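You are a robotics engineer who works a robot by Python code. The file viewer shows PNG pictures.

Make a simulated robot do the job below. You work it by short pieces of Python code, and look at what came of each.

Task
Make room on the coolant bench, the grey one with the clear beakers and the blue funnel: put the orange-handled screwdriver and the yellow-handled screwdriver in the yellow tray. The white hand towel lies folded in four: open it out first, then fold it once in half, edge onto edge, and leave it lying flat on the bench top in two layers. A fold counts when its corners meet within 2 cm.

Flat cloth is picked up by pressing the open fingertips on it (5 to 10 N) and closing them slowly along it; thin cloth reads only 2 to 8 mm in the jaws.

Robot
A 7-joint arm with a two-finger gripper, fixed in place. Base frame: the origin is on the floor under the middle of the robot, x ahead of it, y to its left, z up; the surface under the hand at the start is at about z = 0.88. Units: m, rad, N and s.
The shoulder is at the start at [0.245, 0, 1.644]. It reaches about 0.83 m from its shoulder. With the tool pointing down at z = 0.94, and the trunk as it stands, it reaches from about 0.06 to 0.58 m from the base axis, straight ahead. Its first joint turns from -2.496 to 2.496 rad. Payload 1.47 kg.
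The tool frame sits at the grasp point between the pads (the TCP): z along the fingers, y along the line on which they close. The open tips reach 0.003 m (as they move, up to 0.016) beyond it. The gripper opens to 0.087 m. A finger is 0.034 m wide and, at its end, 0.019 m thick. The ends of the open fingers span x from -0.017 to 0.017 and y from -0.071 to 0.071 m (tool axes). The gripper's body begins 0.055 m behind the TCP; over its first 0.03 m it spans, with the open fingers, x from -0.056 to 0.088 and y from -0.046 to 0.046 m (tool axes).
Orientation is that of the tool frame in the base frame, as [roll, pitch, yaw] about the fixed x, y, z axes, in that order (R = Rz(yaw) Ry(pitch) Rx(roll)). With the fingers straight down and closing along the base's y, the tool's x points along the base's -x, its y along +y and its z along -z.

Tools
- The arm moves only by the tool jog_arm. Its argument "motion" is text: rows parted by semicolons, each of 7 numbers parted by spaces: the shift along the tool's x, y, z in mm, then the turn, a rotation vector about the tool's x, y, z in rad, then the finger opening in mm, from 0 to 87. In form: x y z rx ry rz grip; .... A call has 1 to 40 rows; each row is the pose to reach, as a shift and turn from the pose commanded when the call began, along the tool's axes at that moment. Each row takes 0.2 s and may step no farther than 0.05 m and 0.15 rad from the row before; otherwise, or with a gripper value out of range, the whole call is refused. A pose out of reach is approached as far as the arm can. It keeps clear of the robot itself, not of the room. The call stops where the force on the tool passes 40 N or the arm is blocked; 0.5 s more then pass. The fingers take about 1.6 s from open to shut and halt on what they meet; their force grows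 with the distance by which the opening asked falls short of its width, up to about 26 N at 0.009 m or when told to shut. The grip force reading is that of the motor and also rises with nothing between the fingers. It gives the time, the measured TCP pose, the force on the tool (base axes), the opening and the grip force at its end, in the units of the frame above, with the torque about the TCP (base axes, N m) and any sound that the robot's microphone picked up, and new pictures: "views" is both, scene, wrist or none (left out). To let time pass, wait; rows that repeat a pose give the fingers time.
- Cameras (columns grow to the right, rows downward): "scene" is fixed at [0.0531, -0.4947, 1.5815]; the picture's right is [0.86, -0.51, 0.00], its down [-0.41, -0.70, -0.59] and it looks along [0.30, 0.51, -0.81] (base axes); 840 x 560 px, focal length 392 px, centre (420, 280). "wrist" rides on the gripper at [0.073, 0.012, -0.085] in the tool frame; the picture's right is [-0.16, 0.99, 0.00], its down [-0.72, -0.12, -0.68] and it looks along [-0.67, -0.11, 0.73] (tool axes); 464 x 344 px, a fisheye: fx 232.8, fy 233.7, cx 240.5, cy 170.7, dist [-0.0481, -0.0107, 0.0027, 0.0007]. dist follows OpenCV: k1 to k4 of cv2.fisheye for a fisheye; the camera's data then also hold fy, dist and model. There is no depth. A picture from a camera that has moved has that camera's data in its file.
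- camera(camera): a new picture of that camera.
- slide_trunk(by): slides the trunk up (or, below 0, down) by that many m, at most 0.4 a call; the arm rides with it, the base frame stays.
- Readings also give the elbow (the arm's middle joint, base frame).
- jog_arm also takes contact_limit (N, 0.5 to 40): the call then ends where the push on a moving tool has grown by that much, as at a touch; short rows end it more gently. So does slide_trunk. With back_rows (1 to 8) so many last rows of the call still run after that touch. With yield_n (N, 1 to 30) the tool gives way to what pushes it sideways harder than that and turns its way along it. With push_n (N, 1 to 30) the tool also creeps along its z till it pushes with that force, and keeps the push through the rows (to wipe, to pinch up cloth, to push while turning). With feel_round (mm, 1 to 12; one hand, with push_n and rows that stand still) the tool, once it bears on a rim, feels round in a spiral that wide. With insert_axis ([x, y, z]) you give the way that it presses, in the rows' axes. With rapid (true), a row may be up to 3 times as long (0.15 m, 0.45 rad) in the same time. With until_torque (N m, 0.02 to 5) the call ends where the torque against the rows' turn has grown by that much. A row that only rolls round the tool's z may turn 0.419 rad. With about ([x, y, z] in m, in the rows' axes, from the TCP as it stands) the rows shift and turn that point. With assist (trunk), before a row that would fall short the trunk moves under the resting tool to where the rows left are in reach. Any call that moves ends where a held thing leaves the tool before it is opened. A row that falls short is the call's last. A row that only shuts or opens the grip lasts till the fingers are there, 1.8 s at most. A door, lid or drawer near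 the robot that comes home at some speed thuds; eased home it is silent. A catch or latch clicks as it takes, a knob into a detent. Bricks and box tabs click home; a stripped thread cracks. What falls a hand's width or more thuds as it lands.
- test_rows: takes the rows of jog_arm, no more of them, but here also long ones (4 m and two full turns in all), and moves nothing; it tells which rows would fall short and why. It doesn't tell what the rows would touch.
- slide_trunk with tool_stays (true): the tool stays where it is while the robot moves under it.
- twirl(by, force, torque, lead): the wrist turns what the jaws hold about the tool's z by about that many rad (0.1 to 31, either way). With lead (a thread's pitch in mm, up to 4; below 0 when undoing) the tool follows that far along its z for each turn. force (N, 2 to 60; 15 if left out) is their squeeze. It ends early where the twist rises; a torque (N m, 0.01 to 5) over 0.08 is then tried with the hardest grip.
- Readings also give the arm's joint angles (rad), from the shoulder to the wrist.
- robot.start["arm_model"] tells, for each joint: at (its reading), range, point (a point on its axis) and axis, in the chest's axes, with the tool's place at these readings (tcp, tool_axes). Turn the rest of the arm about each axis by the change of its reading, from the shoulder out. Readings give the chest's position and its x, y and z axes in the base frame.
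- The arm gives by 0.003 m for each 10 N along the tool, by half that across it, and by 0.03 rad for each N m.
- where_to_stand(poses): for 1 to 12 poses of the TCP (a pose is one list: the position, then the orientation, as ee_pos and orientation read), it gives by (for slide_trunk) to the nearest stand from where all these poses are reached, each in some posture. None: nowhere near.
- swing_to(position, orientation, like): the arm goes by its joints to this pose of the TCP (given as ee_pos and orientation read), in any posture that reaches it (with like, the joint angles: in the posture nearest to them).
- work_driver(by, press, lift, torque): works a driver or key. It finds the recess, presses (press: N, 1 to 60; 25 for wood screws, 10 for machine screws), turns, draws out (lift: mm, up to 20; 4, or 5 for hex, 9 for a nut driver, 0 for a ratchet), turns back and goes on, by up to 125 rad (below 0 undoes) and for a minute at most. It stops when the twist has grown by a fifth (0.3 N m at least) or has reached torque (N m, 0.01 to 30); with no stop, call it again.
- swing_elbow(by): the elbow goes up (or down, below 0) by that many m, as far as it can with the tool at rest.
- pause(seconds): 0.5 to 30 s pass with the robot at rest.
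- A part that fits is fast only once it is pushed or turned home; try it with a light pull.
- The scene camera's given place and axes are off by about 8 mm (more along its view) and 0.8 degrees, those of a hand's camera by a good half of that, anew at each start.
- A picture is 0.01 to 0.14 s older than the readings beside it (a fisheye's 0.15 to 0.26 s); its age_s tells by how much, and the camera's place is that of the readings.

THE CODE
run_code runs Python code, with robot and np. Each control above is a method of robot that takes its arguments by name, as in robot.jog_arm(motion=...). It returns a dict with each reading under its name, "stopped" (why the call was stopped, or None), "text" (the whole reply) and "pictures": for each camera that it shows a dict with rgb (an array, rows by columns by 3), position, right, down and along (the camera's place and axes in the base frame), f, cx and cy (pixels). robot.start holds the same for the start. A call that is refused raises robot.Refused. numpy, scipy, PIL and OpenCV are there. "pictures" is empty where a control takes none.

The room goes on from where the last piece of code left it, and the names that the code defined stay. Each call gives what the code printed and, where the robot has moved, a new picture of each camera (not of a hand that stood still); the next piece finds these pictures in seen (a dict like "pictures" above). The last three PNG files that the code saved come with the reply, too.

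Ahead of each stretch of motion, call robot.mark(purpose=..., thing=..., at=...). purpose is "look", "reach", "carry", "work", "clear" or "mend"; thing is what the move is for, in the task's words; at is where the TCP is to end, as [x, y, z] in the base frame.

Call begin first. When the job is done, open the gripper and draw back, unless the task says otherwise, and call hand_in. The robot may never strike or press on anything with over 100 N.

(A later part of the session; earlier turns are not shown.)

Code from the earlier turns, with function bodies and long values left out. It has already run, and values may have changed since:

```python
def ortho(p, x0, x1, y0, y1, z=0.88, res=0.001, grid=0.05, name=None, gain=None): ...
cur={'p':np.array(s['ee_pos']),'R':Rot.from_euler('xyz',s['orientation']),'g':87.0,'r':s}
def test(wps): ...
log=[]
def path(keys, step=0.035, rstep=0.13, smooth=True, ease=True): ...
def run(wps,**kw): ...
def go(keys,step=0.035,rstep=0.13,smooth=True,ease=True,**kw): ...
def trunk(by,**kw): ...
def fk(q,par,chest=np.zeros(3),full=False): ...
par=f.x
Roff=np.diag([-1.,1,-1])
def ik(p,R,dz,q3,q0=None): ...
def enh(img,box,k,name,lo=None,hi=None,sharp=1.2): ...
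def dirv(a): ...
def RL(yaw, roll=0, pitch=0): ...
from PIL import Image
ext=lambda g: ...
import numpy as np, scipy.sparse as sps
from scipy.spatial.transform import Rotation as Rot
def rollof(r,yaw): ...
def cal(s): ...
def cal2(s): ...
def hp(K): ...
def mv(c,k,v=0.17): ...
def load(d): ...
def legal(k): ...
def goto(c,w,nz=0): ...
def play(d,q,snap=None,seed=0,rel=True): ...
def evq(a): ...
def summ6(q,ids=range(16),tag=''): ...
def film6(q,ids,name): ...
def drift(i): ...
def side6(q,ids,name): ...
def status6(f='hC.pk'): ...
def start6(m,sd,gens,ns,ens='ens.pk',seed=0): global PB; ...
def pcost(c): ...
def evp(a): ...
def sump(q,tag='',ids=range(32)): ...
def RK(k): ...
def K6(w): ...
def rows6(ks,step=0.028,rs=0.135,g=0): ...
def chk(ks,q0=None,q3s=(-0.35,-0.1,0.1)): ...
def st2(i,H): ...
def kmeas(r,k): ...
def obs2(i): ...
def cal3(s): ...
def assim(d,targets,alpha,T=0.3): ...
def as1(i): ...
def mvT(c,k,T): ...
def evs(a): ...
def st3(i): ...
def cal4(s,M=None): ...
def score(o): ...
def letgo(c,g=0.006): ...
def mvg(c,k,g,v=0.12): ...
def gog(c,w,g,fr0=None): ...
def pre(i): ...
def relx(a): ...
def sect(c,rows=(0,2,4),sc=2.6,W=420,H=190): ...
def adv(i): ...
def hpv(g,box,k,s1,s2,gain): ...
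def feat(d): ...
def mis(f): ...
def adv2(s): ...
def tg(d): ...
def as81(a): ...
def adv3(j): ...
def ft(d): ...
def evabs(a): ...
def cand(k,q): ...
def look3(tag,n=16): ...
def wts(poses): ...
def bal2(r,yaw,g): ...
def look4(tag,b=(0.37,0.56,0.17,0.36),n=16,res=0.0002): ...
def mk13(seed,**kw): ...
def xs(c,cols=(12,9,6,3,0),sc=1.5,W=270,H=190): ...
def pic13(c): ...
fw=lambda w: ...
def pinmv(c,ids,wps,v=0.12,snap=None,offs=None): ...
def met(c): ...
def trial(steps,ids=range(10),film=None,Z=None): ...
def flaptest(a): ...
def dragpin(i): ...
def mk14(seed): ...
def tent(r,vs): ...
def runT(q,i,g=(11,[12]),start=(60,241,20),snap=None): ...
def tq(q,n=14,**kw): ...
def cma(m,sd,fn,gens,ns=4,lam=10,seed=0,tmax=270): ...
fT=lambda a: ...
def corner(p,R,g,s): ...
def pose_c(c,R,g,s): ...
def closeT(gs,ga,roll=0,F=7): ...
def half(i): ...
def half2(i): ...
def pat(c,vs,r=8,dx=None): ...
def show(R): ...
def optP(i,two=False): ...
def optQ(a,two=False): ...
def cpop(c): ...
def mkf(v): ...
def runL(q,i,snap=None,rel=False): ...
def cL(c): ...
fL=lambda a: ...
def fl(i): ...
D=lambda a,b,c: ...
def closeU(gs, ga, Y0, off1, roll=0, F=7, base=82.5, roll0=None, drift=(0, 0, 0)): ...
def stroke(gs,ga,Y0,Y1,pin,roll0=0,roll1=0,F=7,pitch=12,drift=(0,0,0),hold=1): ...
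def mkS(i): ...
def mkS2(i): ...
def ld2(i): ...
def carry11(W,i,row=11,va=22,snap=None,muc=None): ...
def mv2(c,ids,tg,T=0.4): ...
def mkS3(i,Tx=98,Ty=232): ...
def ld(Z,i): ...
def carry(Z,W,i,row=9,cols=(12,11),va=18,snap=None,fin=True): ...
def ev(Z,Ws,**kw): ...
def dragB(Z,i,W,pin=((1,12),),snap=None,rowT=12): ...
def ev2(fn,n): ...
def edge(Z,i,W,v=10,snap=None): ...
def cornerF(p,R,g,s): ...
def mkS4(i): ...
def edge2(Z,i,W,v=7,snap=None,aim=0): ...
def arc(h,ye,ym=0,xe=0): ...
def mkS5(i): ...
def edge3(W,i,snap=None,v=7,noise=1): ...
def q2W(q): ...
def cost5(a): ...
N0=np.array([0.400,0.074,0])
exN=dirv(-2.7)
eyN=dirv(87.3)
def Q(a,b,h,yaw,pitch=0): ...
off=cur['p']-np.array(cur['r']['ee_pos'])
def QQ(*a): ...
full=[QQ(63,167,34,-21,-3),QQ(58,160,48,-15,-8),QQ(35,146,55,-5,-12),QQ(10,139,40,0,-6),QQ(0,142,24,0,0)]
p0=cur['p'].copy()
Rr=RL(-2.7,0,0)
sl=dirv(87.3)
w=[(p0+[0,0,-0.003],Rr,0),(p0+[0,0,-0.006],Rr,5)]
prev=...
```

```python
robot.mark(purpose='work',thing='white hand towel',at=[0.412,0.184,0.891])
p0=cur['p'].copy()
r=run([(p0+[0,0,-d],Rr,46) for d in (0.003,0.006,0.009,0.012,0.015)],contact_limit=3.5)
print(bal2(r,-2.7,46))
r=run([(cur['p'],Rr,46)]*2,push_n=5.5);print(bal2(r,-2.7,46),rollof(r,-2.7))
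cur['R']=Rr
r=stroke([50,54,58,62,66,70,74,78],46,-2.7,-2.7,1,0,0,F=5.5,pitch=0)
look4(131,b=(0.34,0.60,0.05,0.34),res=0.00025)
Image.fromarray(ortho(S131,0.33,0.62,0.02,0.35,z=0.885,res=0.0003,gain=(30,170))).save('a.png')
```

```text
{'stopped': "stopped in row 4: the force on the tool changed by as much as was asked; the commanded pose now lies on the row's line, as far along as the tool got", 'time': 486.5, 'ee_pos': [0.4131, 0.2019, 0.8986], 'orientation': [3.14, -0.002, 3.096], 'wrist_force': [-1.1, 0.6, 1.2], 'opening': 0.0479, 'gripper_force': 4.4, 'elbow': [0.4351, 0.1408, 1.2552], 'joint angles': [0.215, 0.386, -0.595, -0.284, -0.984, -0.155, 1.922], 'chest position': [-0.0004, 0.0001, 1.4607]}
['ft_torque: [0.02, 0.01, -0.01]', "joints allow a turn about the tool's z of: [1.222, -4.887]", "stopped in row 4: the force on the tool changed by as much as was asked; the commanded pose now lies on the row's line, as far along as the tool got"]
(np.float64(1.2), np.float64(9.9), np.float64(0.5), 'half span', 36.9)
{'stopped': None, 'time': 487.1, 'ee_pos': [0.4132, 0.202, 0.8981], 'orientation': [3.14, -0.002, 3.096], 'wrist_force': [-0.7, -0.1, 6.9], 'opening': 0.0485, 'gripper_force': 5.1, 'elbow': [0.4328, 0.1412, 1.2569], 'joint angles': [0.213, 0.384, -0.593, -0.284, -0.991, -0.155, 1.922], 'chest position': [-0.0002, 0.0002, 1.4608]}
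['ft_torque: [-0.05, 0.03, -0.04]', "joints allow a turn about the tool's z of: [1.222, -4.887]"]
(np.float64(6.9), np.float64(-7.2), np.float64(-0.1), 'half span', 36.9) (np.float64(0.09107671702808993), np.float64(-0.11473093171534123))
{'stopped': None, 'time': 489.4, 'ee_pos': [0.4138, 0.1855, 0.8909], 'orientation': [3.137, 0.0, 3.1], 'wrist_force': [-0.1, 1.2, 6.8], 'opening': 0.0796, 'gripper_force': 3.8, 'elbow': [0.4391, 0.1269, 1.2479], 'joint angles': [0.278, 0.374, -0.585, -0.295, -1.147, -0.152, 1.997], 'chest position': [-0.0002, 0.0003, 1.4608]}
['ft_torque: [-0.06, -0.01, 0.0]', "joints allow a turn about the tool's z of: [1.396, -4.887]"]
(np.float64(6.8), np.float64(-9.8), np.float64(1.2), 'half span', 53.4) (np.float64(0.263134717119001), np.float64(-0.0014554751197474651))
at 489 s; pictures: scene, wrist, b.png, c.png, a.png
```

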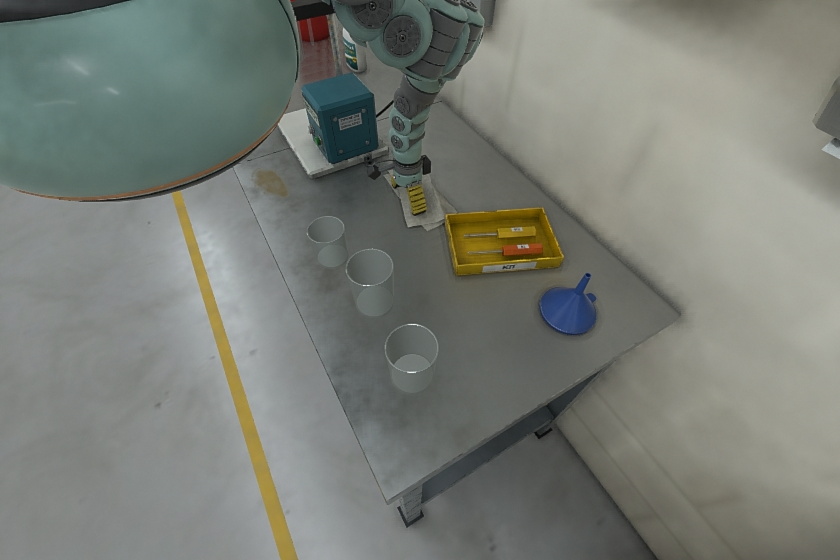

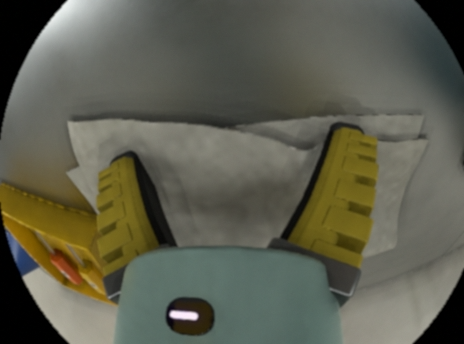

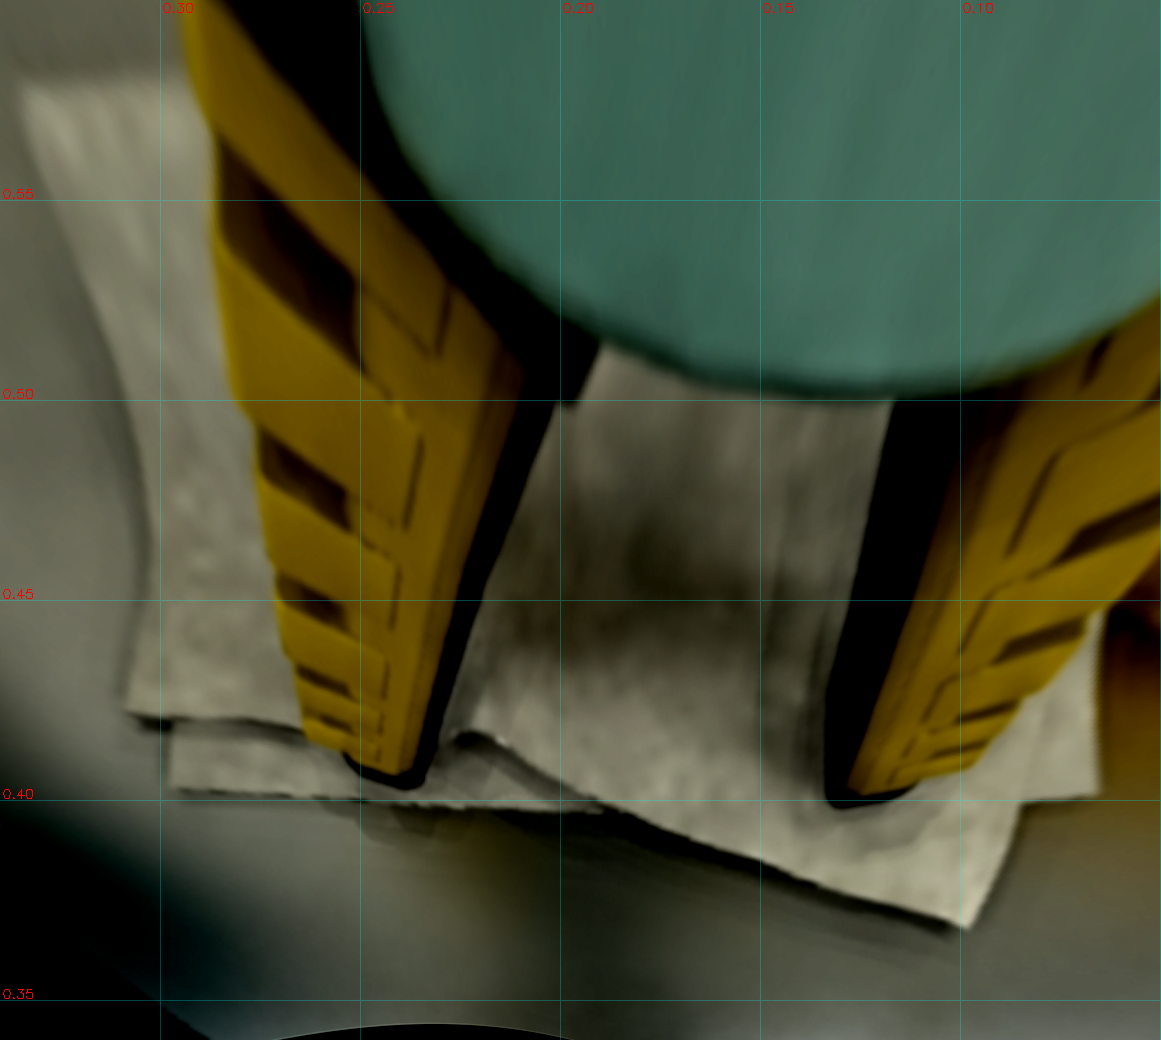

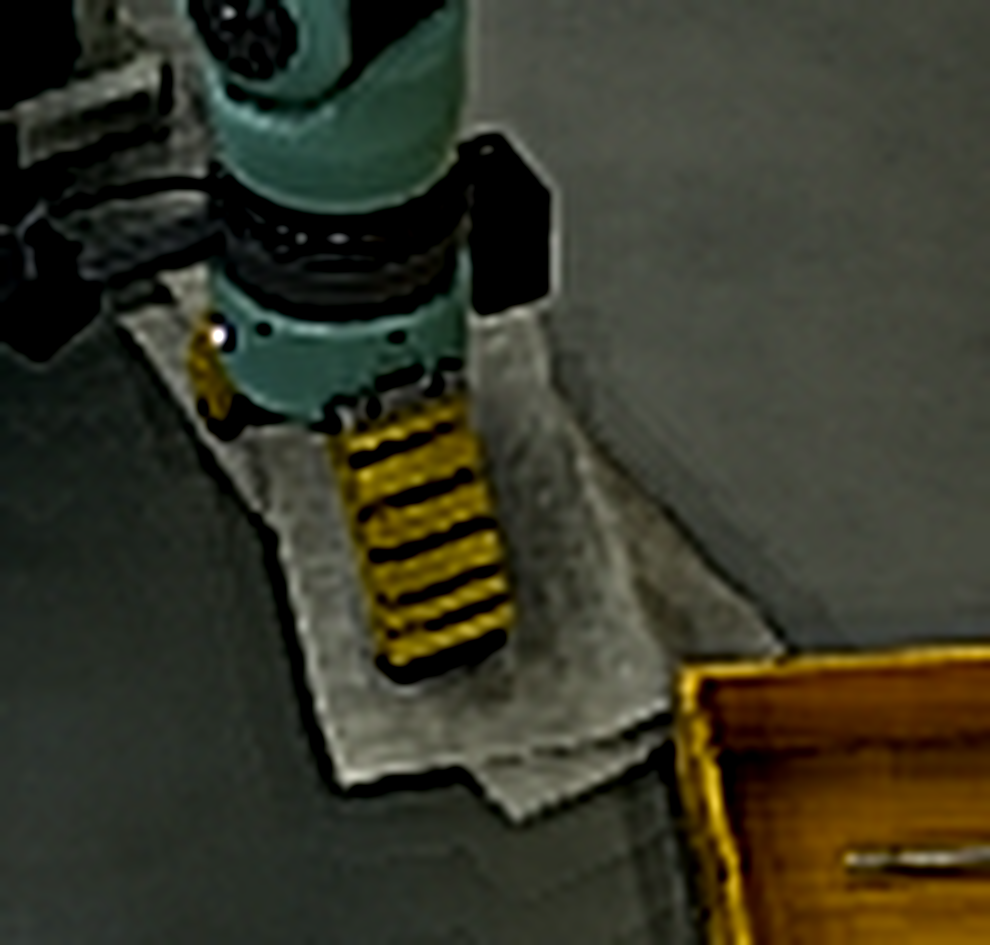

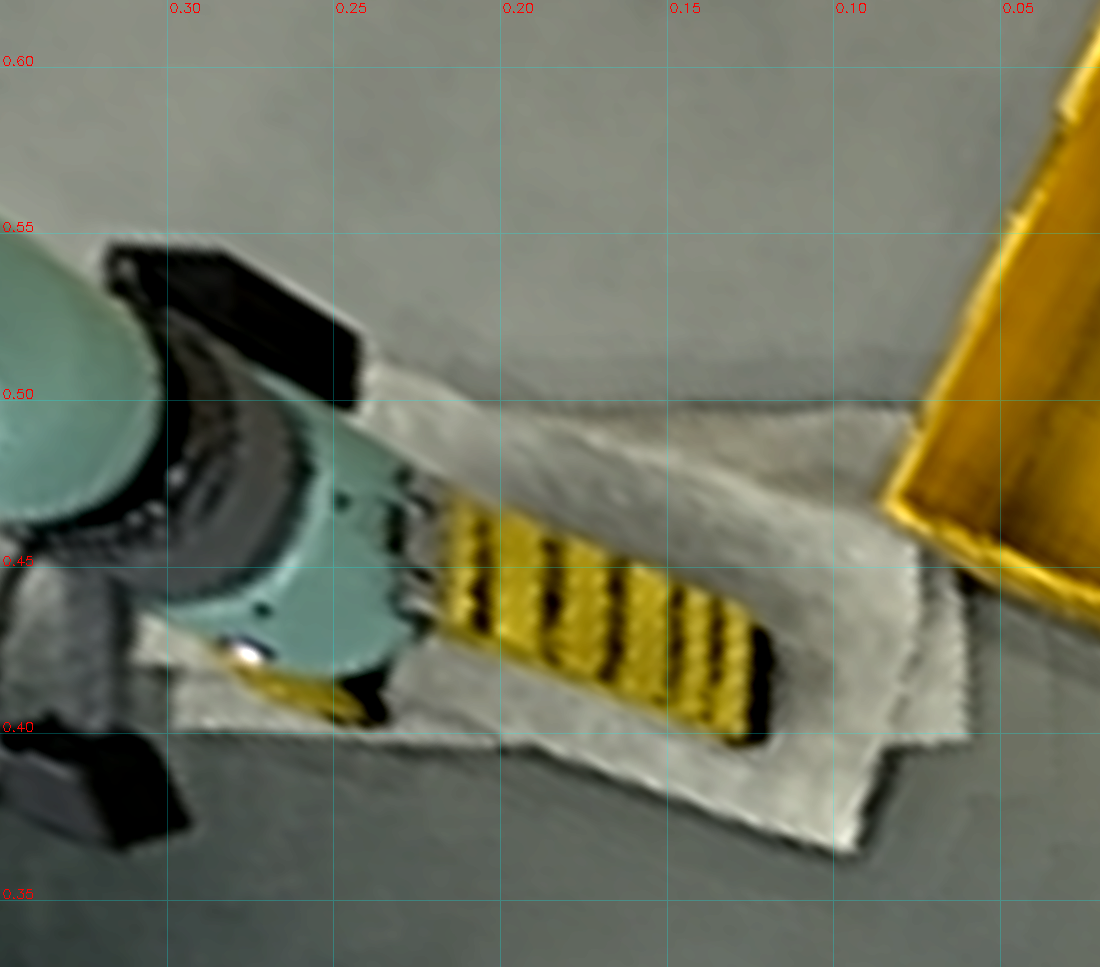

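```python
Y7=-14;g7=16;R7=RL(Y7,0,-10)
c7=np.array([0.368+0.010,0.098+0.001,0.8835+0.022]);p7=c7-cornerF([0,0,0],R7,g7,-1);print(p7,cornerF(p7,R7,g7,1))
p0=cur['p'].copy()
w=[(p0+[0,0,0.004],Rr,78),(p0+[0,0,0.013],Rr,82)]
cur0=dict(cur);cur.update(p=w[-1][0],R=Rr,g=82)
w+=path([(p0+[-0.008,-0.008,0.036],RL(-4,0,-2),68),(p7+[0.008,0.016,0.012],RL(-11,0,-8),32),(p7,R7,g7)],step=0.014,ease=False)
cur.update(cur0);t=test(w);print(len(w),t)
if 'every row' in str(t):
    robot.mark(purpose='reach',thing='white hand towel',at=[round(float(v),3) for v in p7-[0,0,0.022]])
    r=run(w+[w[-1]])
    look4(132,b=(0.33,0.56,0.03,0.34),res=0.00025)
    Image.fromarray(ortho(S132,0.33,0.62,0.02,0.35,z=0.885,res=0.0003,gain=(30,170))).save('a.png')
```

```text
[0.36973412 0.1232088  0.92469879] [0.3883978  0.14070331 0.9055    ]
9 would fall short: row 2, 3, 4, 5, 6, 7, 8, 9 (row 2: joint 3, 4 at its end (1 is at the shoulder); short by 0.005 m and 0.0 rad; another posture of the arm reaches the last pose; with assist the robot looks for a place from which the rows are in reach)
at 489 s; pictures: scene, wrist
```

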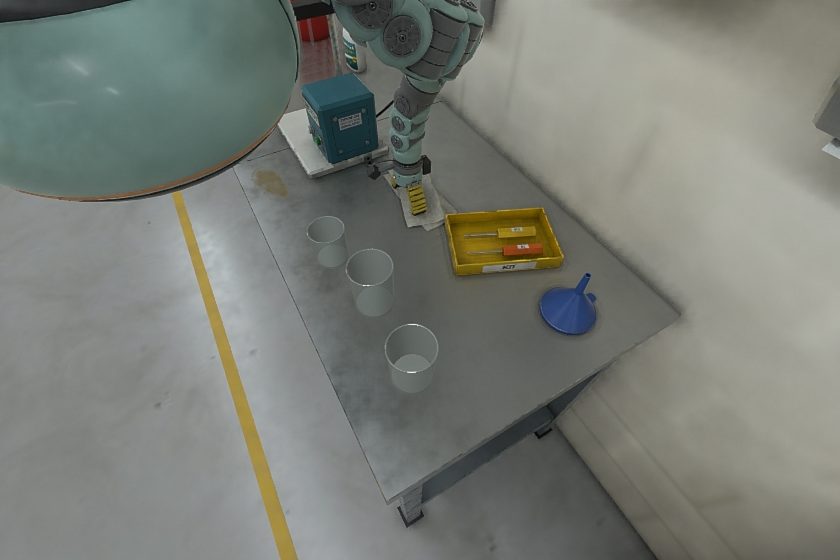

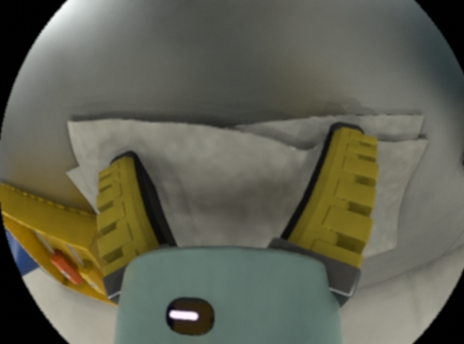

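```python
robot.mark(purpose='reach',thing='white hand towel',at=[round(float(v),3) for v in p7-[0,0,0.022]])
p0=cur['p'].copy();r=run([(p0+[0,0,0.003],Rr,78),(p0+[0,0,0.004],Rr,82)])
r=trunk(0.07)
w=path([(0.5*(cur['p']+p7)+[0,0,0.004],RL(-9,0,-6),45),(p7,R7,g7)],step=0.016)
w2=w+[(p7+[0,0,-0.024],R7,g7),(p7+[0.022,-0.03,-0.024],RL(0,0,-10),g7)]
print(test(w2))
look4(132,b=(0.33,0.58,0.03,0.34),res=0.00025)
Image.fromarray(ortho(S132,0.33,0.62,0.02,0.35,z=0.885,res=0.0003,gain=(30,170))).save('a.png')
```

```text
{'stopped': None, 'time': 490.4, 'ee_pos': [0.4144, 0.1848, 0.8925], 'orientation': [3.139, 0.0, 3.091], 'wrist_force': [-0.2, 0.0, -0.4], 'opening': 0.0827, 'gripper_force': 1.0, 'elbow': [0.4388, 0.1218, 1.25], 'joint angles': [0.346, 0.363, -0.606, -0.291, -1.15, -0.164, 1.972], 'chest position': [0.0006, -0.0001, 1.4616]}
['ft_torque: [-0.02, -0.02, 0.0]', "joints allow a turn about the tool's z of: [1.222, -4.887]"]
{'stopped': None, 'time': 491.9, 'ee_pos': [0.4119, 0.1849, 0.962], 'orientation': [3.139, 0.0, 3.091], 'wrist_force': [-0.5, -0.2, -0.6], 'opening': 0.0827, 'gripper_force': 1.0, 'elbow': [0.4355, 0.1198, 1.3174], 'joint angles': [0.347, 0.361, -0.604, -0.291, -1.152, -0.166, 1.967], 'chest position': [0.0005, -0.0013, 1.5304]}
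['ft_torque: [0.04, 0.02, -0.04]']
would fall short: row 4, 5, 6, 7 (row 4: joint 3, 4 at its end (1 is at the shoulder); short by 0.014 m and 0.035 rad; another posture of the arm reaches the last pose; with assist the robot looks for a place from which the rows are in reach)
at 492 s; pictures: scene, wrist, b.png, c.png, a.png
```

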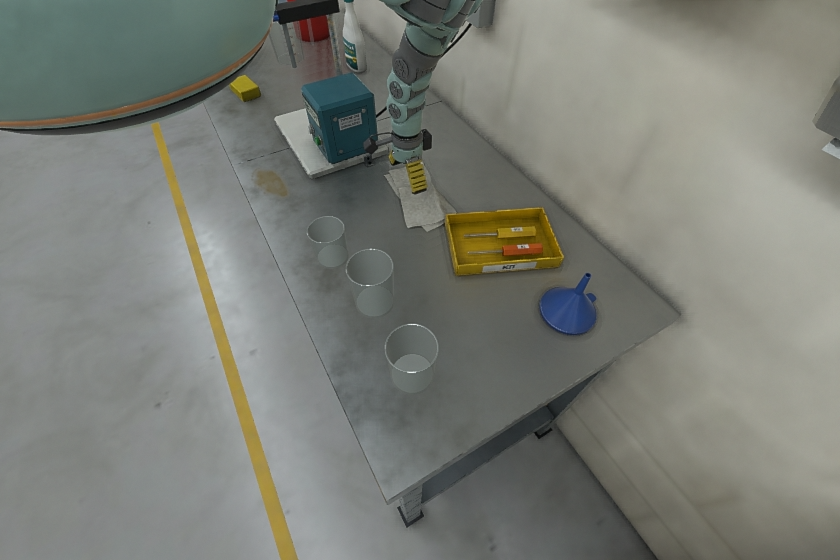

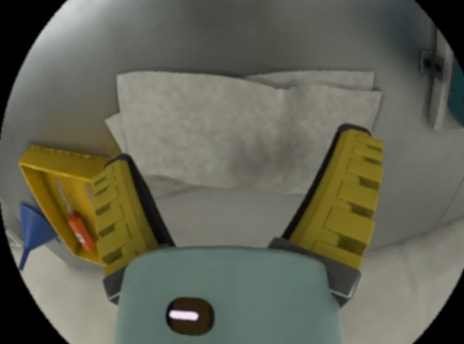

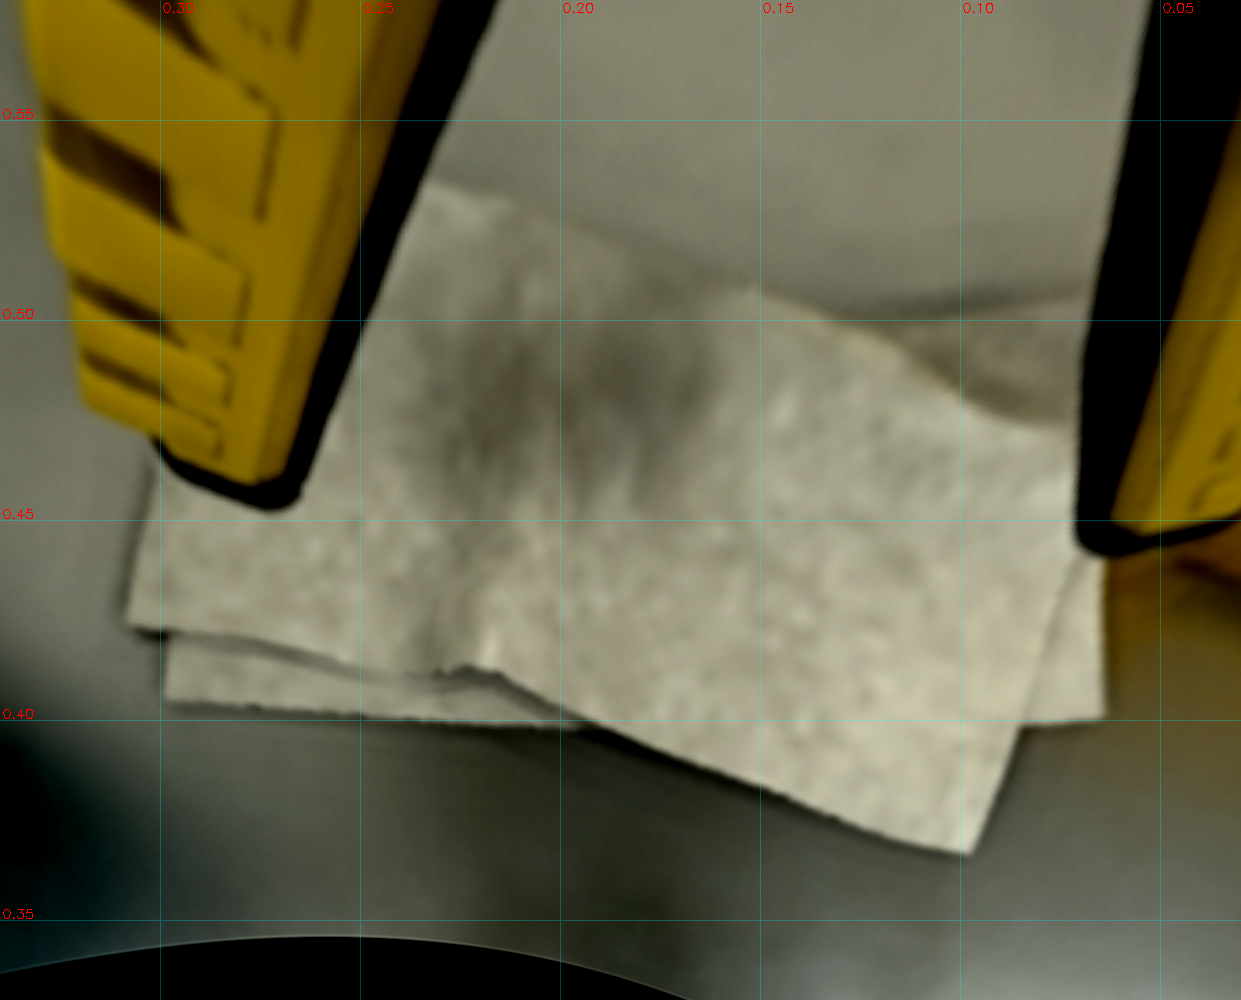

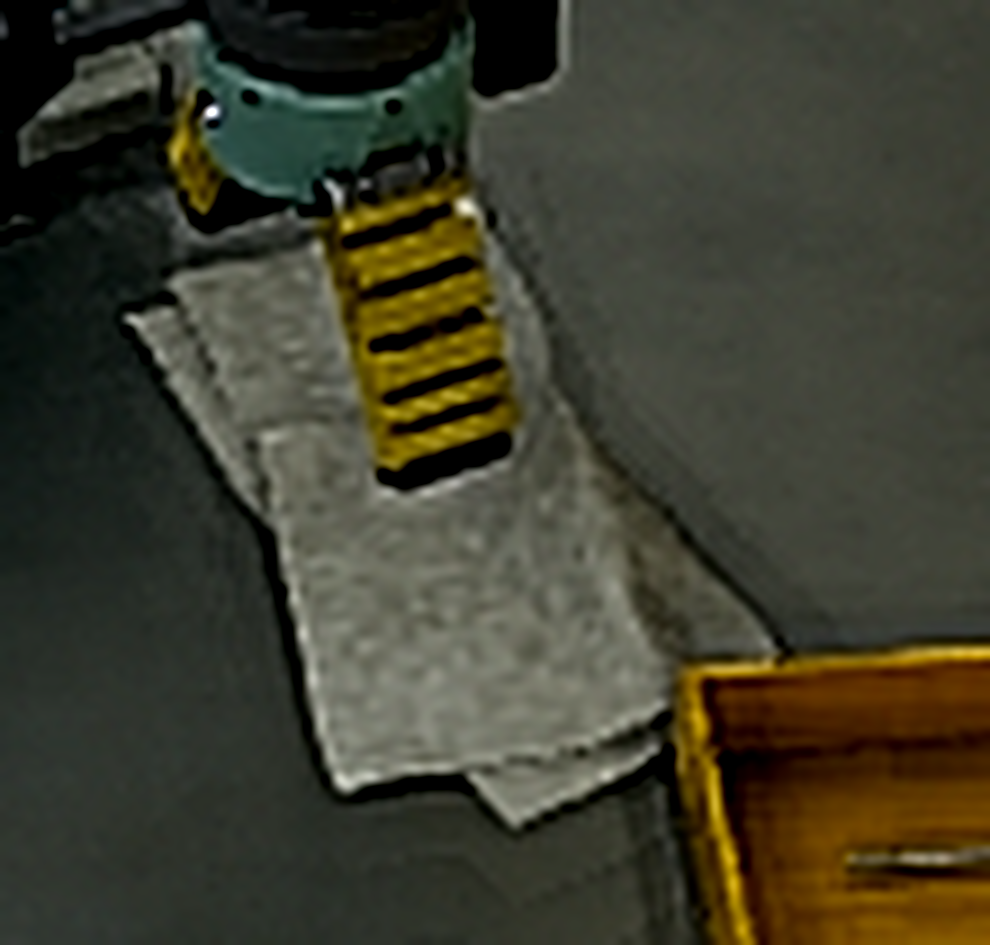

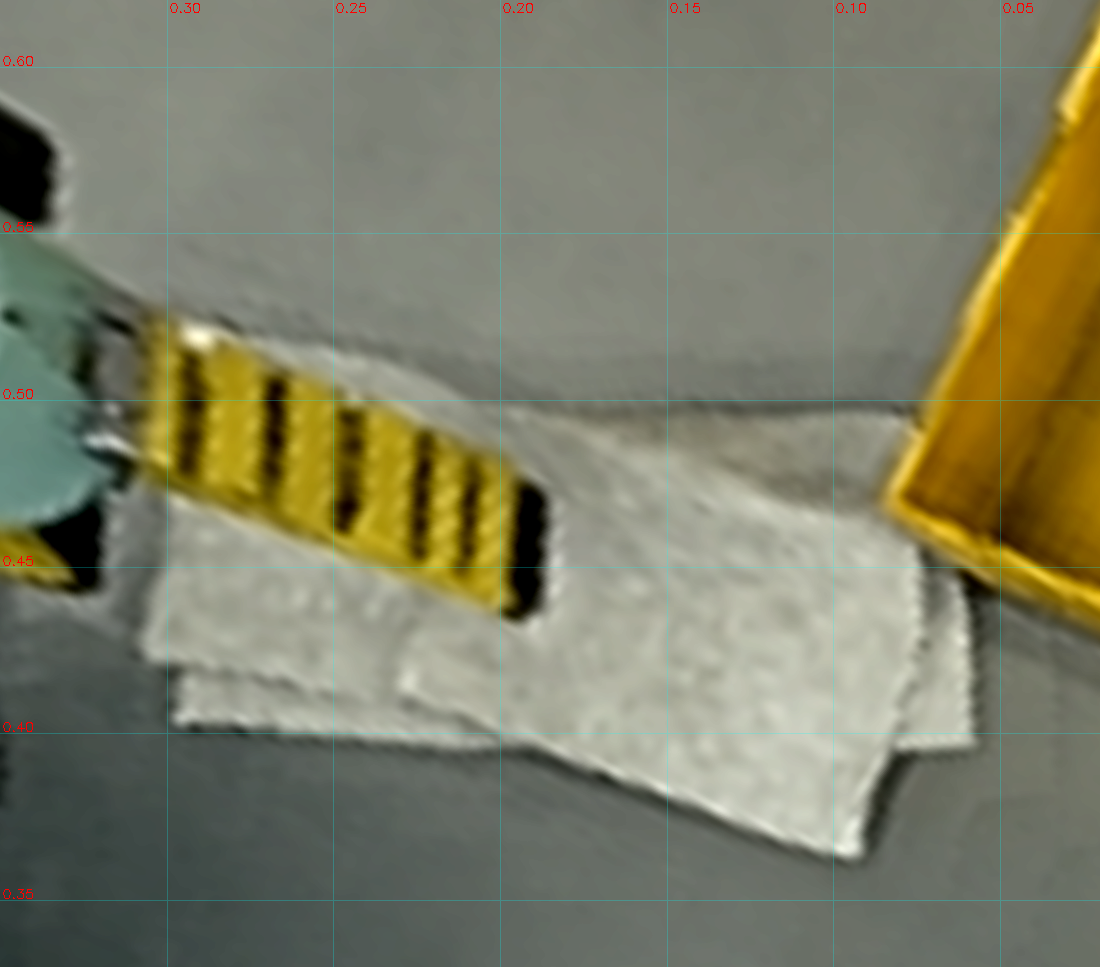

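```python
print([j['range'] for j in robot.start['arm_model']['joints']] if 'joints' in robot.start['arm_model'] else robot.start['arm_model'])
seen_=[]
for q in log:
    p=q.get('ee_pos')
    if p and 0.34<p[0]<0.44 and 0.03<p[1]<0.15 and p[2]<0.93: seen_.append((q['time'],p,np.round(q['orientation'],2).tolist(),q['joint angles'],q['chest position'][2]))
for s_ in seen_[::max(1,len(seen_)//14)]: print(s_)
E=lambda p,R:list(np.round(p,4))+list(np.round(R.as_euler('xyz'),4))
print(robot.where_to_stand(poses=[E(p7,R7),E(p7+[0,0,-0.026],R7),E(p7+[0.022,-0.03,-0.026],RL(0,0,-10))])['text'])
```

```text
{'at': [-1.59872, 0.04555, 0.06301, 0.47543, 0.1398, -0.67858, 1.64462], 'range': [[-2.46091, 2.46091], [-0.41888, 0.64577], [-0.62832, 0.62832], [-0.29671, 0.64577], [-2.86234, 2.86234], [-0.68068, 0.68068], [-3.00197, 3.00197]], 'point': [[0.245, 0.0, 0.085], [0.2448, 0.0064, -0.0937], [0.2474, 0.0193, -0.1867], [0.2594, 0.1415, -0.2929], [0.2563, 0.1833, -0.2718], [0.2476, 0.3015, -0.2967], [0.2476, 0.3015, -0.3567]], 'axis': [[0.0, 0.0, -1.0], [2.9988, 0.084, 0.0], [0.0555, -1.9806, -0.2724], [3.9686, 0.0426, 0.4982], [-0.0659, 0.8914, 0.4484], [2.9918, 0.2211, -0.0001], [0.0, -0.0001, -1.0]], 'slides': [False, False, False, False, False, False, False], 'tcp': [0.2476, 0.3014, -0.4791], 'tool_axes': [[-1.0, 0.0001, 0.0], [0.0001, 1.0, -0.0001], [0.0, -0.0001, -1.0]]}
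(341.8, [0.3809, 0.1438, 0.9107], [-2.59, -0.07, -0.21], [-1.292, -0.232, 0.398, 0.452, 0.431, -0.173, -1.279], 1.4696)
(343.0, [0.3995, 0.1264, 0.9115], [-2.6, -0.09, -0.16], [-1.325, -0.25, 0.48, 0.433, 0.531, -0.134, -1.253], 1.4696)
(343.9, [0.3974, 0.1159, 0.9119], [-2.62, -0.1, -0.16], [-1.295, -0.258, 0.499, 0.442, 0.534, -0.141, -1.237], 1.4696)
(348.3, [0.407, 0.1462, 0.9094], [3.12, 0.0, -0.14], [-1.368, -0.03, 0.276, 0.286, 0.614, -0.382, -1.869], 1.5408)
(349.7, [0.4063, 0.1439, 0.898], [3.12, 0.0, -0.14], [-1.389, -0.021, 0.262, 0.262, 0.599, -0.361, -1.897], 1.5408)
(350.9, [0.4074, 0.1454, 0.8967], [3.13, -0.01, -0.13], [-1.393, -0.021, 0.26, 0.262, 0.593, -0.358, -1.901], 1.5408)
(353.4, [0.4056, 0.1303, 0.898], [3.14, -0.0, -0.14], [-1.363, -0.044, 0.265, 0.278, 0.616, -0.353, -1.899], 1.5408)
(354.3, [0.4055, 0.13, 0.8983], [3.14, 0.0, -0.14], [-1.358, -0.044, 0.267, 0.278, 0.625, -0.353, -1.909], 1.5408)
(355.1, [0.4056, 0.1304, 0.8984], [3.11, 0.0, -0.14], [-1.368, -0.037, 0.265, 0.274, 0.609, -0.361, -1.901], 1.5408)
(356.9, [0.4043, 0.1219, 0.8953], [3.11, -0.01, -0.14], [-1.365, -0.047, 0.265, 0.279, 0.599, -0.358, -1.885], 1.5409)
(358.1, [0.4035, 0.1269, 0.895], [3.12, 0.0, -0.14], [-1.363, -0.042, 0.264, 0.276, 0.604, -0.358, -1.897], 1.5406)
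by: -0.1
at 492 s; pictures: scene, wrist
```

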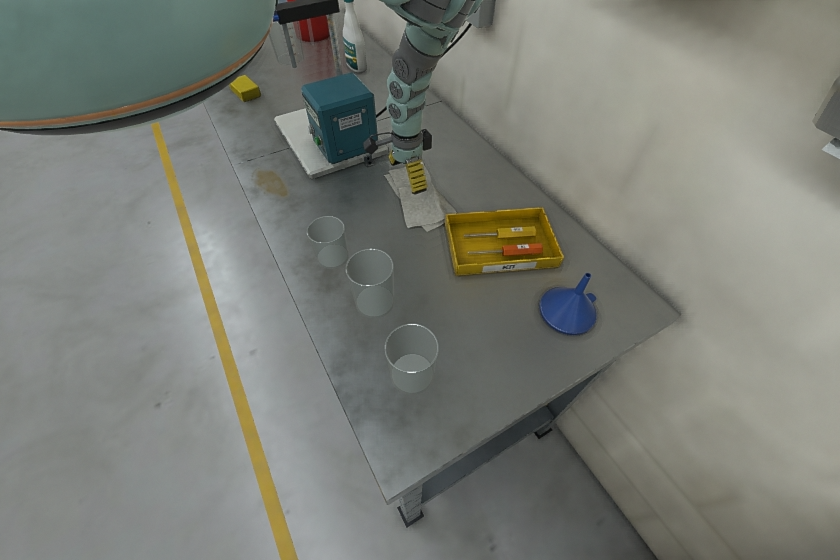

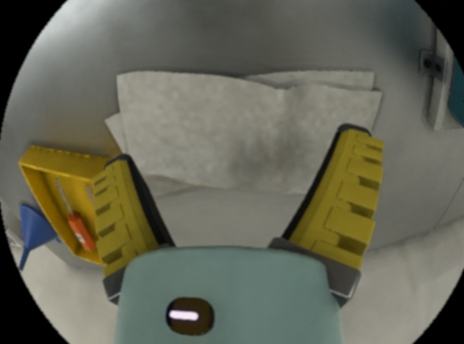

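```python
for dz in (0.02,0.04,0.06):
    d=np.array([0,0,-dz])
    w=[(cur['p']+d,cur['R'],82),(0.5*(cur['p']+p7)+d,RL(-9,0,-6),45),(p7+d,R7,g7),(p7+d+[0,0,-0.026],R7,g7),(p7+d+[0.022,-0.03,-0.026],RL(0,0,-10),g7),(p7+d+[0.022,-0.03,0.0],RL(0,0,-10),g7)]
    print(dz,test(w))
q0=np.array(cur['r']['joint angles']);dzc=cur['r']['chest position'][2]-1.558
pS=p7+[0,0,0.04]
q1,e,pts=ik(pS,R7,dzc,0.25,[-1.35,-0.08,0.27,0.3,0.6,-0.4,1.3]);print(q1.round(2),e)
for f in np.linspace(0,1,7):
    pts,Rf=fk(q0+(q1-q0)*f,par,np.array([0,0,1.558+dzc]));print(round(f,2),pts[-1].round(3),(Rf@Roff)[:,2].round(2))
```

```text
0.02 every row is in reach
0.04 every row is in reach
0.06 every row is in reach
[-0.86 -0.09  0.25  0.46  0.65 -0.53  1.23] 3.999371270364777e-14
0.0 [0.412 0.186 0.96 ] [ 0.  0. -1.]
0.17 [0.414 0.232 0.938] [-0.08  0.01 -1.  ]
0.33 [0.398 0.221 0.903] [-0.21 -0.01 -0.98]
0.5 [0.386 0.176 0.874] [-0.27 -0.01 -0.96]
0.67 [0.397 0.126 0.873] [-0.24  0.   -0.97]
0.83 [0.41  0.108 0.909] [-0.16  0.04 -0.99]
1.0 [0.37  0.123 0.965] [-0.17  0.04 -0.98]
at 492 s; pictures: scene, wrist
```

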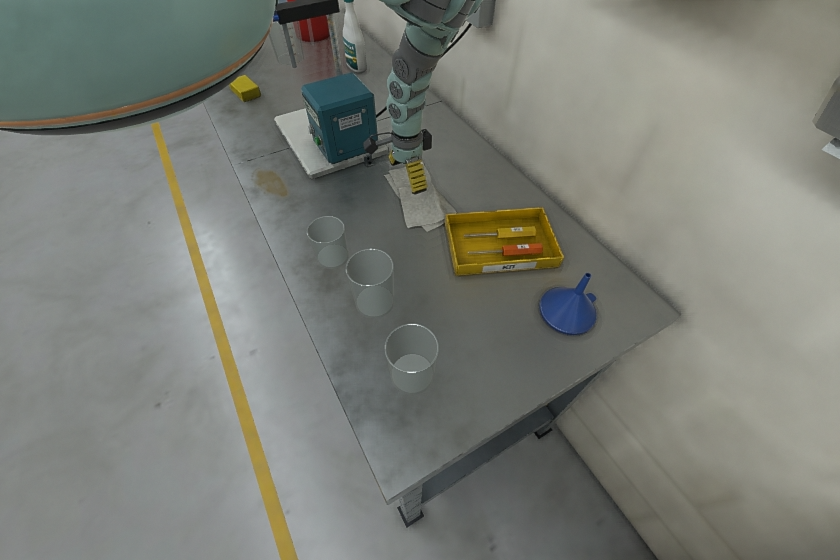

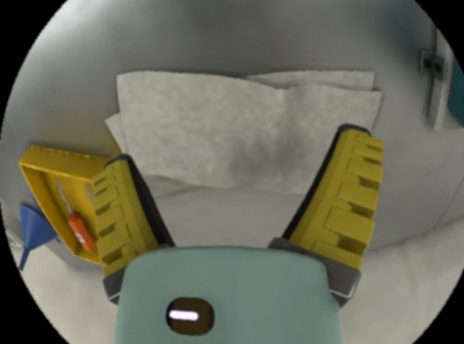

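```python
r=trunk(0.03);cur['g']=82
c7=np.array([0.366+0.011,0.097+0.000,0.8835+0.014]);p7=c7-cornerF([0,0,0],R7,g7,-1)
w=path([(0.5*(cur['p']+p7)+[0,0,-0.004],RL(-9,0,-6),45),(p7+[0,0,0.01],R7,g7),(p7,R7,g7)],step=0.018);print(test(w))
r=run(w+[w[-1]])
Rm=Rot.from_euler('xyz',r['orientation']);print(cornerF(r['ee_pos'],Rm,r['opening']*1000,-1),cornerF(r['ee_pos'],Rm,r['opening']*1000,1))
look4(133,b=(0.33,0.53,0.03,0.25),res=0.0002)
enh(W133['rgb'],(60,40,420,240),3,'a.png',sharp=0.8)
```

```text
{'stopped': None, 'time': 492.9, 'ee_pos': [0.4125, 0.1844, 0.9921], 'orientation': [3.139, 0.0, 3.091], 'wrist_force': [-1.2, 0.3, 0.1], 'opening': 0.0827, 'gripper_force': 0.6, 'elbow': [0.4353, 0.1176, 1.3488], 'joint angles': [0.353, 0.36, -0.604, -0.29, -1.155, -0.168, 1.965], 'chest position': [-0.0004, 0.0004, 1.5603]}
['ft_torque: [0.02, 0.01, 0.0]']
every row is in reach
{'stopped': None, 'time': 495.0, 'ee_pos': [0.367, 0.1228, 0.9162], 'orientation': [-3.134, -0.172, 2.9], 'wrist_force': [0.0, -0.1, 0.2], 'opening': 0.0184, 'gripper_force': 5.2, 'elbow': [0.4237, 0.053, 1.2705], 'joint angles': [0.426, 0.26, -0.344, -0.251, -1.384, -0.14, 1.78], 'chest position': [0.0005, 0.0003, 1.5611]}
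['ft_torque: [0.0, 0.01, 0.01]', "joints allow a turn about the tool's z of: [1.571, -5.934]"]
[0.37508752 0.09727333 0.89723395] [0.38590422 0.14141818 0.89689394]
at 495 s; pictures: scene, wrist, b.png, c.png, a.png
```

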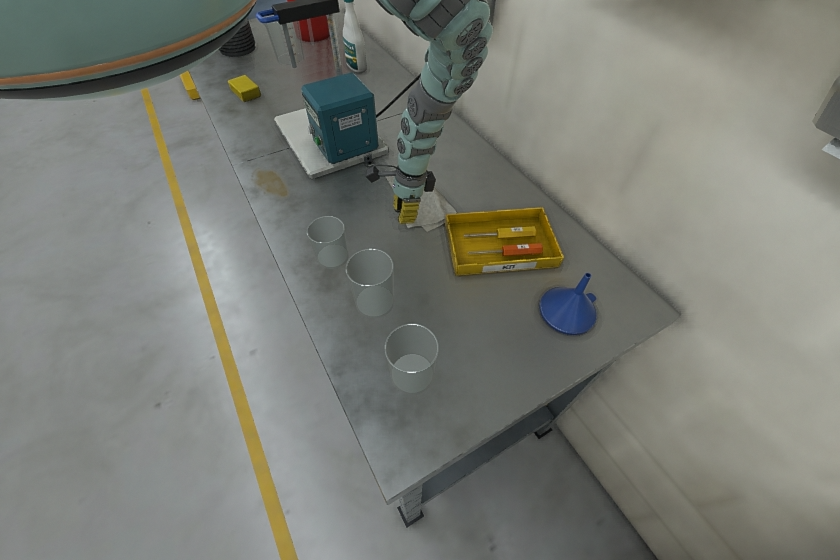

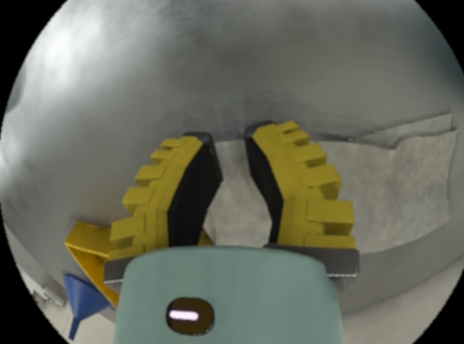

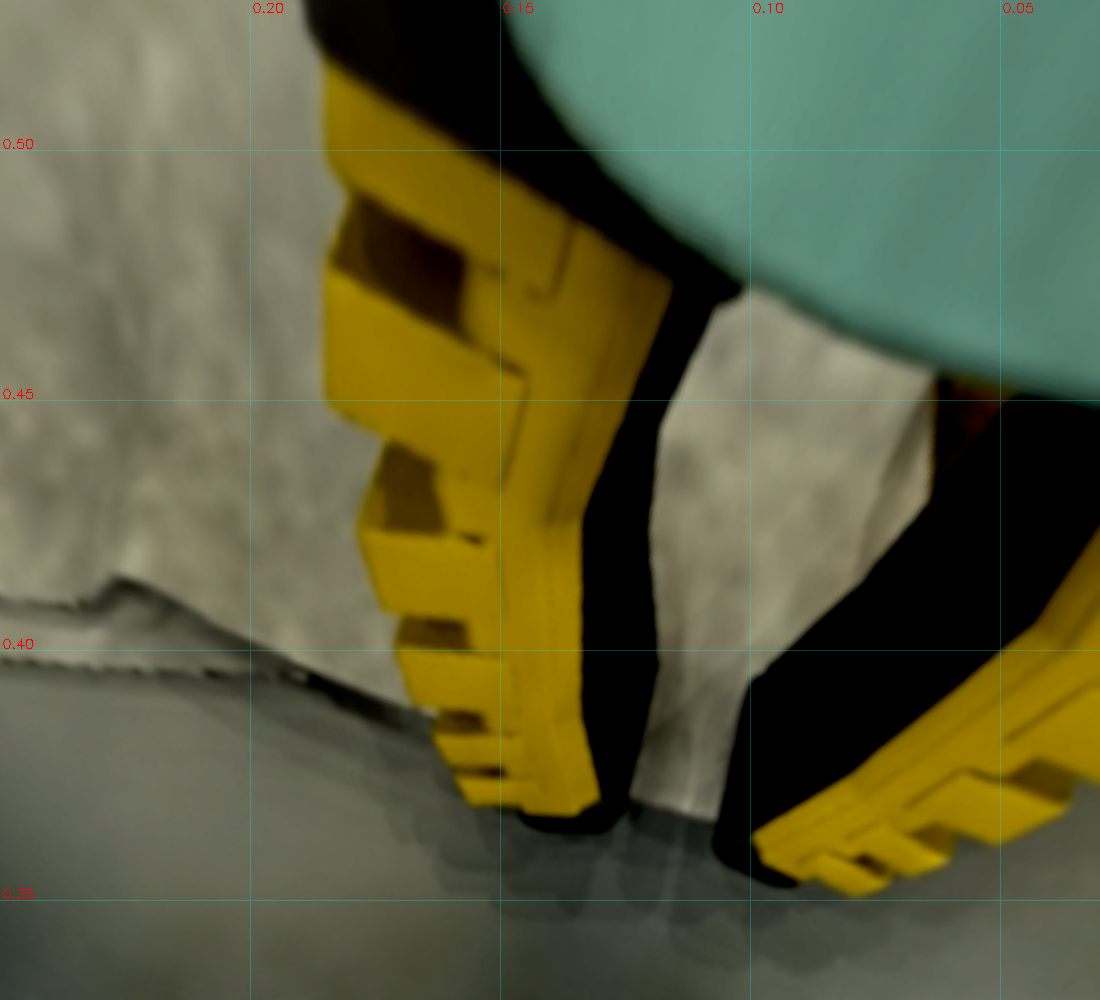

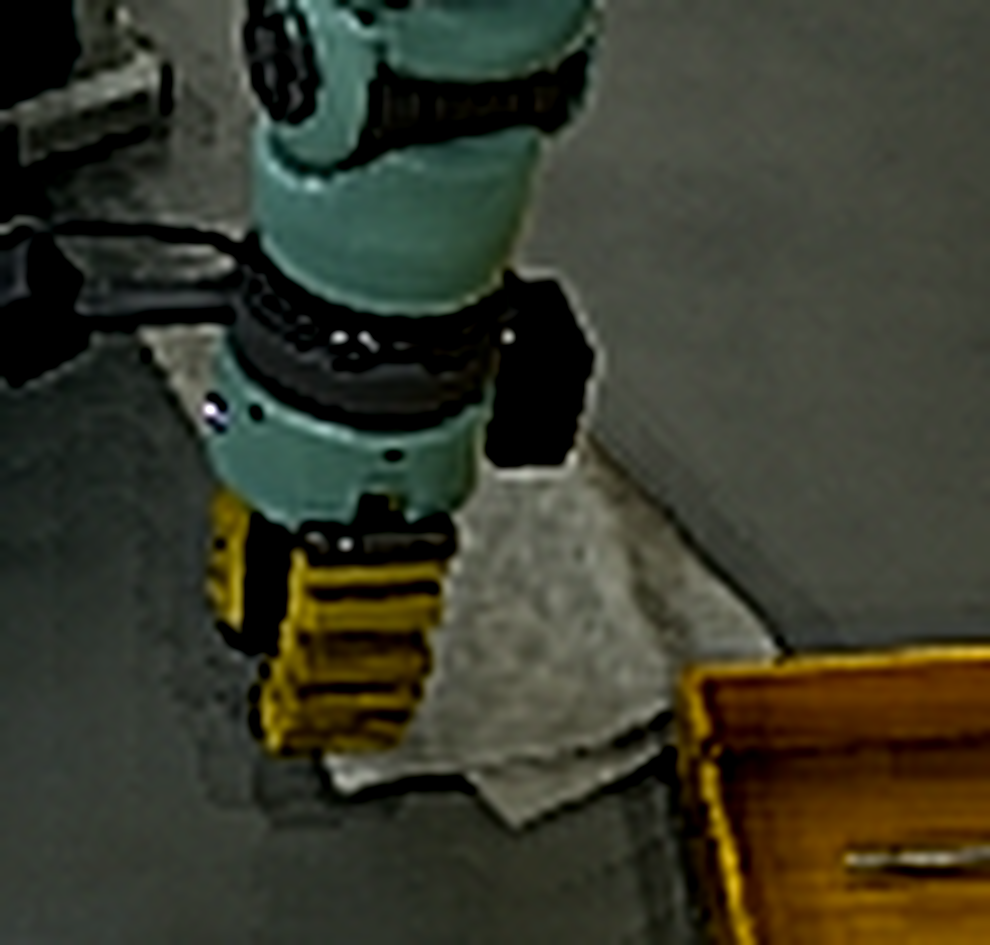

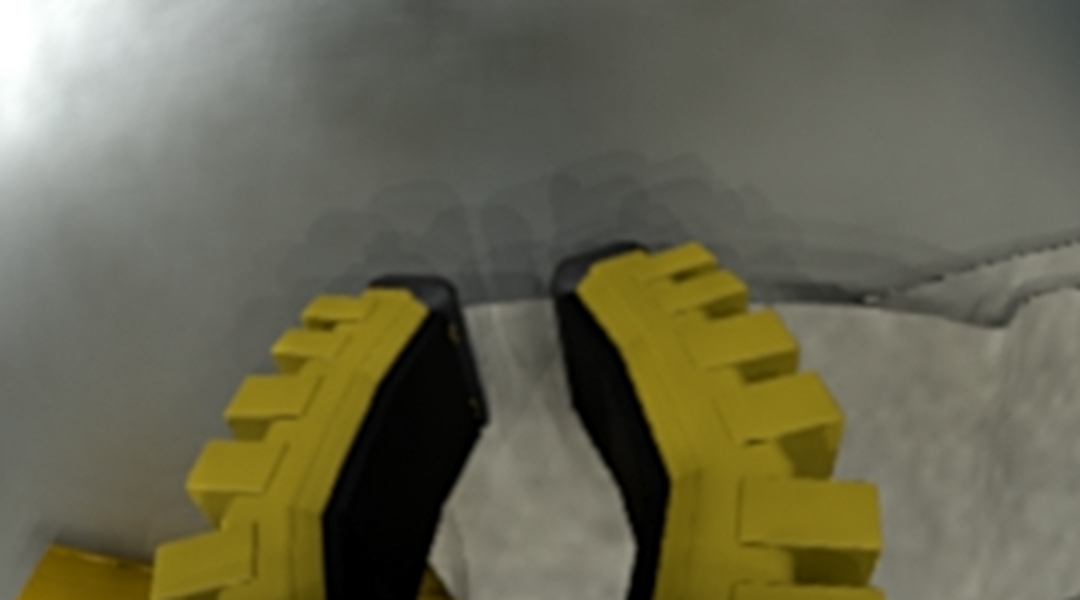

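```python
robot.mark(purpose='work',thing='white hand towel',at=[0.377,0.094,0.899])
p0=cur['p'].copy()
r=run([(p0+[-0.002*min(1,d/0.008),0.001,-d],R7,g7) for d in (0.004,0.008,0.011,0.014,0.017,0.020)],contact_limit=3.5)
Rm=Rot.from_euler('xyz',r['orientation']);print(cornerF(r['ee_pos'],Rm,r['opening']*1000,-1),bal2(r,Y7,g7))
def slideR(dxy,Y0,Y1,n,F=5,roll0=0,roll1=0,g=g7,pitch=-10,s=-1):
    c0=cornerF(cur['p'],RL(Y0,roll0,pitch),g,s);w=[(cur['p'].copy(),RL(Y0,roll0,pitch),g)]*2
    for f in np.linspace(0,1,n+1)[1:]:
        Rk=RL(Y0+(Y1-Y0)*f,roll0+(roll1-roll0)*f,pitch);w.append((c0+np.r_[dxy,0]*f-cornerF([0,0,0],Rk,g,s),Rk,g))
    r=run(w,push_n=F);Rm=Rot.from_euler('xyz',r['orientation']);print(cornerF(r['ee_pos'],Rm,r['opening']*1000,-1),cornerF(r['ee_pos'],Rm,r['opening']*1000,1),bal2(r,Y1,g));return r
r=slideR((0.011,-0.018),-14,-6,6)
look4(134,b=(0.33,0.55,0.03,0.33),res=0.00025)
Image.fromarray(ortho(S134,0.33,0.62,0.02,0.35,z=0.885,res=0.0003,gain=(30,170))).save('a.png')
```

```text
{'stopped': "stopped in row 6: the force on the tool changed by as much as was asked; the commanded pose now lies on the row's line, as far along as the tool got", 'time': 496.9, 'ee_pos': [0.3679, 0.1239, 0.8973], 'orientation': [-3.136, -0.171, 2.9], 'wrist_force': [0.6, 0.3, 1.3], 'opening': 0.0184, 'gripper_force': 5.2, 'elbow': [0.4129, 0.0529, 1.2524], 'joint angles': [0.375, 0.227, -0.297, -0.204, -1.255, -0.141, 1.569], 'chest position': [0.0006, 0.0003, 1.5611]}
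['ft_torque: [-0.01, -0.05, 0.0]', "joints allow a turn about the tool's z of: [1.571, -4.712]", "stopped in row 6: the force on the tool changed by as much as was asked; the commanded pose now lies on the row's line, as far along as the tool got"]
[0.3760062  0.09840234 0.87830291] (np.float64(1.3), np.float64(-3.7), np.float64(0.4), 'half span', 21.5)
{'stopped': None, 'time': 499.1, 'ee_pos': [0.3753, 0.1055, 0.8972], 'orientation': [3.137, -0.177, 3.03], 'wrist_force': [-0.4, 0.7, 5.0], 'opening': 0.0184, 'gripper_force': 4.8, 'elbow': [0.4214, 0.0444, 1.2555], 'joint angles': [0.342, 0.244, -0.271, -0.215, -1.211, -0.127, 1.403], 'chest position': [0.0006, 0.0004, 1.5611]}
['ft_torque: [0.0, -0.08, 0.0]', "joints allow a turn about the tool's z of: [1.745, -4.363]"]
[0.38650779 0.08145219 0.87789149] [0.39160585 0.12661691 0.87809698] (np.float64(5.0), np.float64(-0.5), np.float64(0.7), 'half span', 21.5)
at 499 s; pictures: scene, wrist, b.png, c.png, a.png
```

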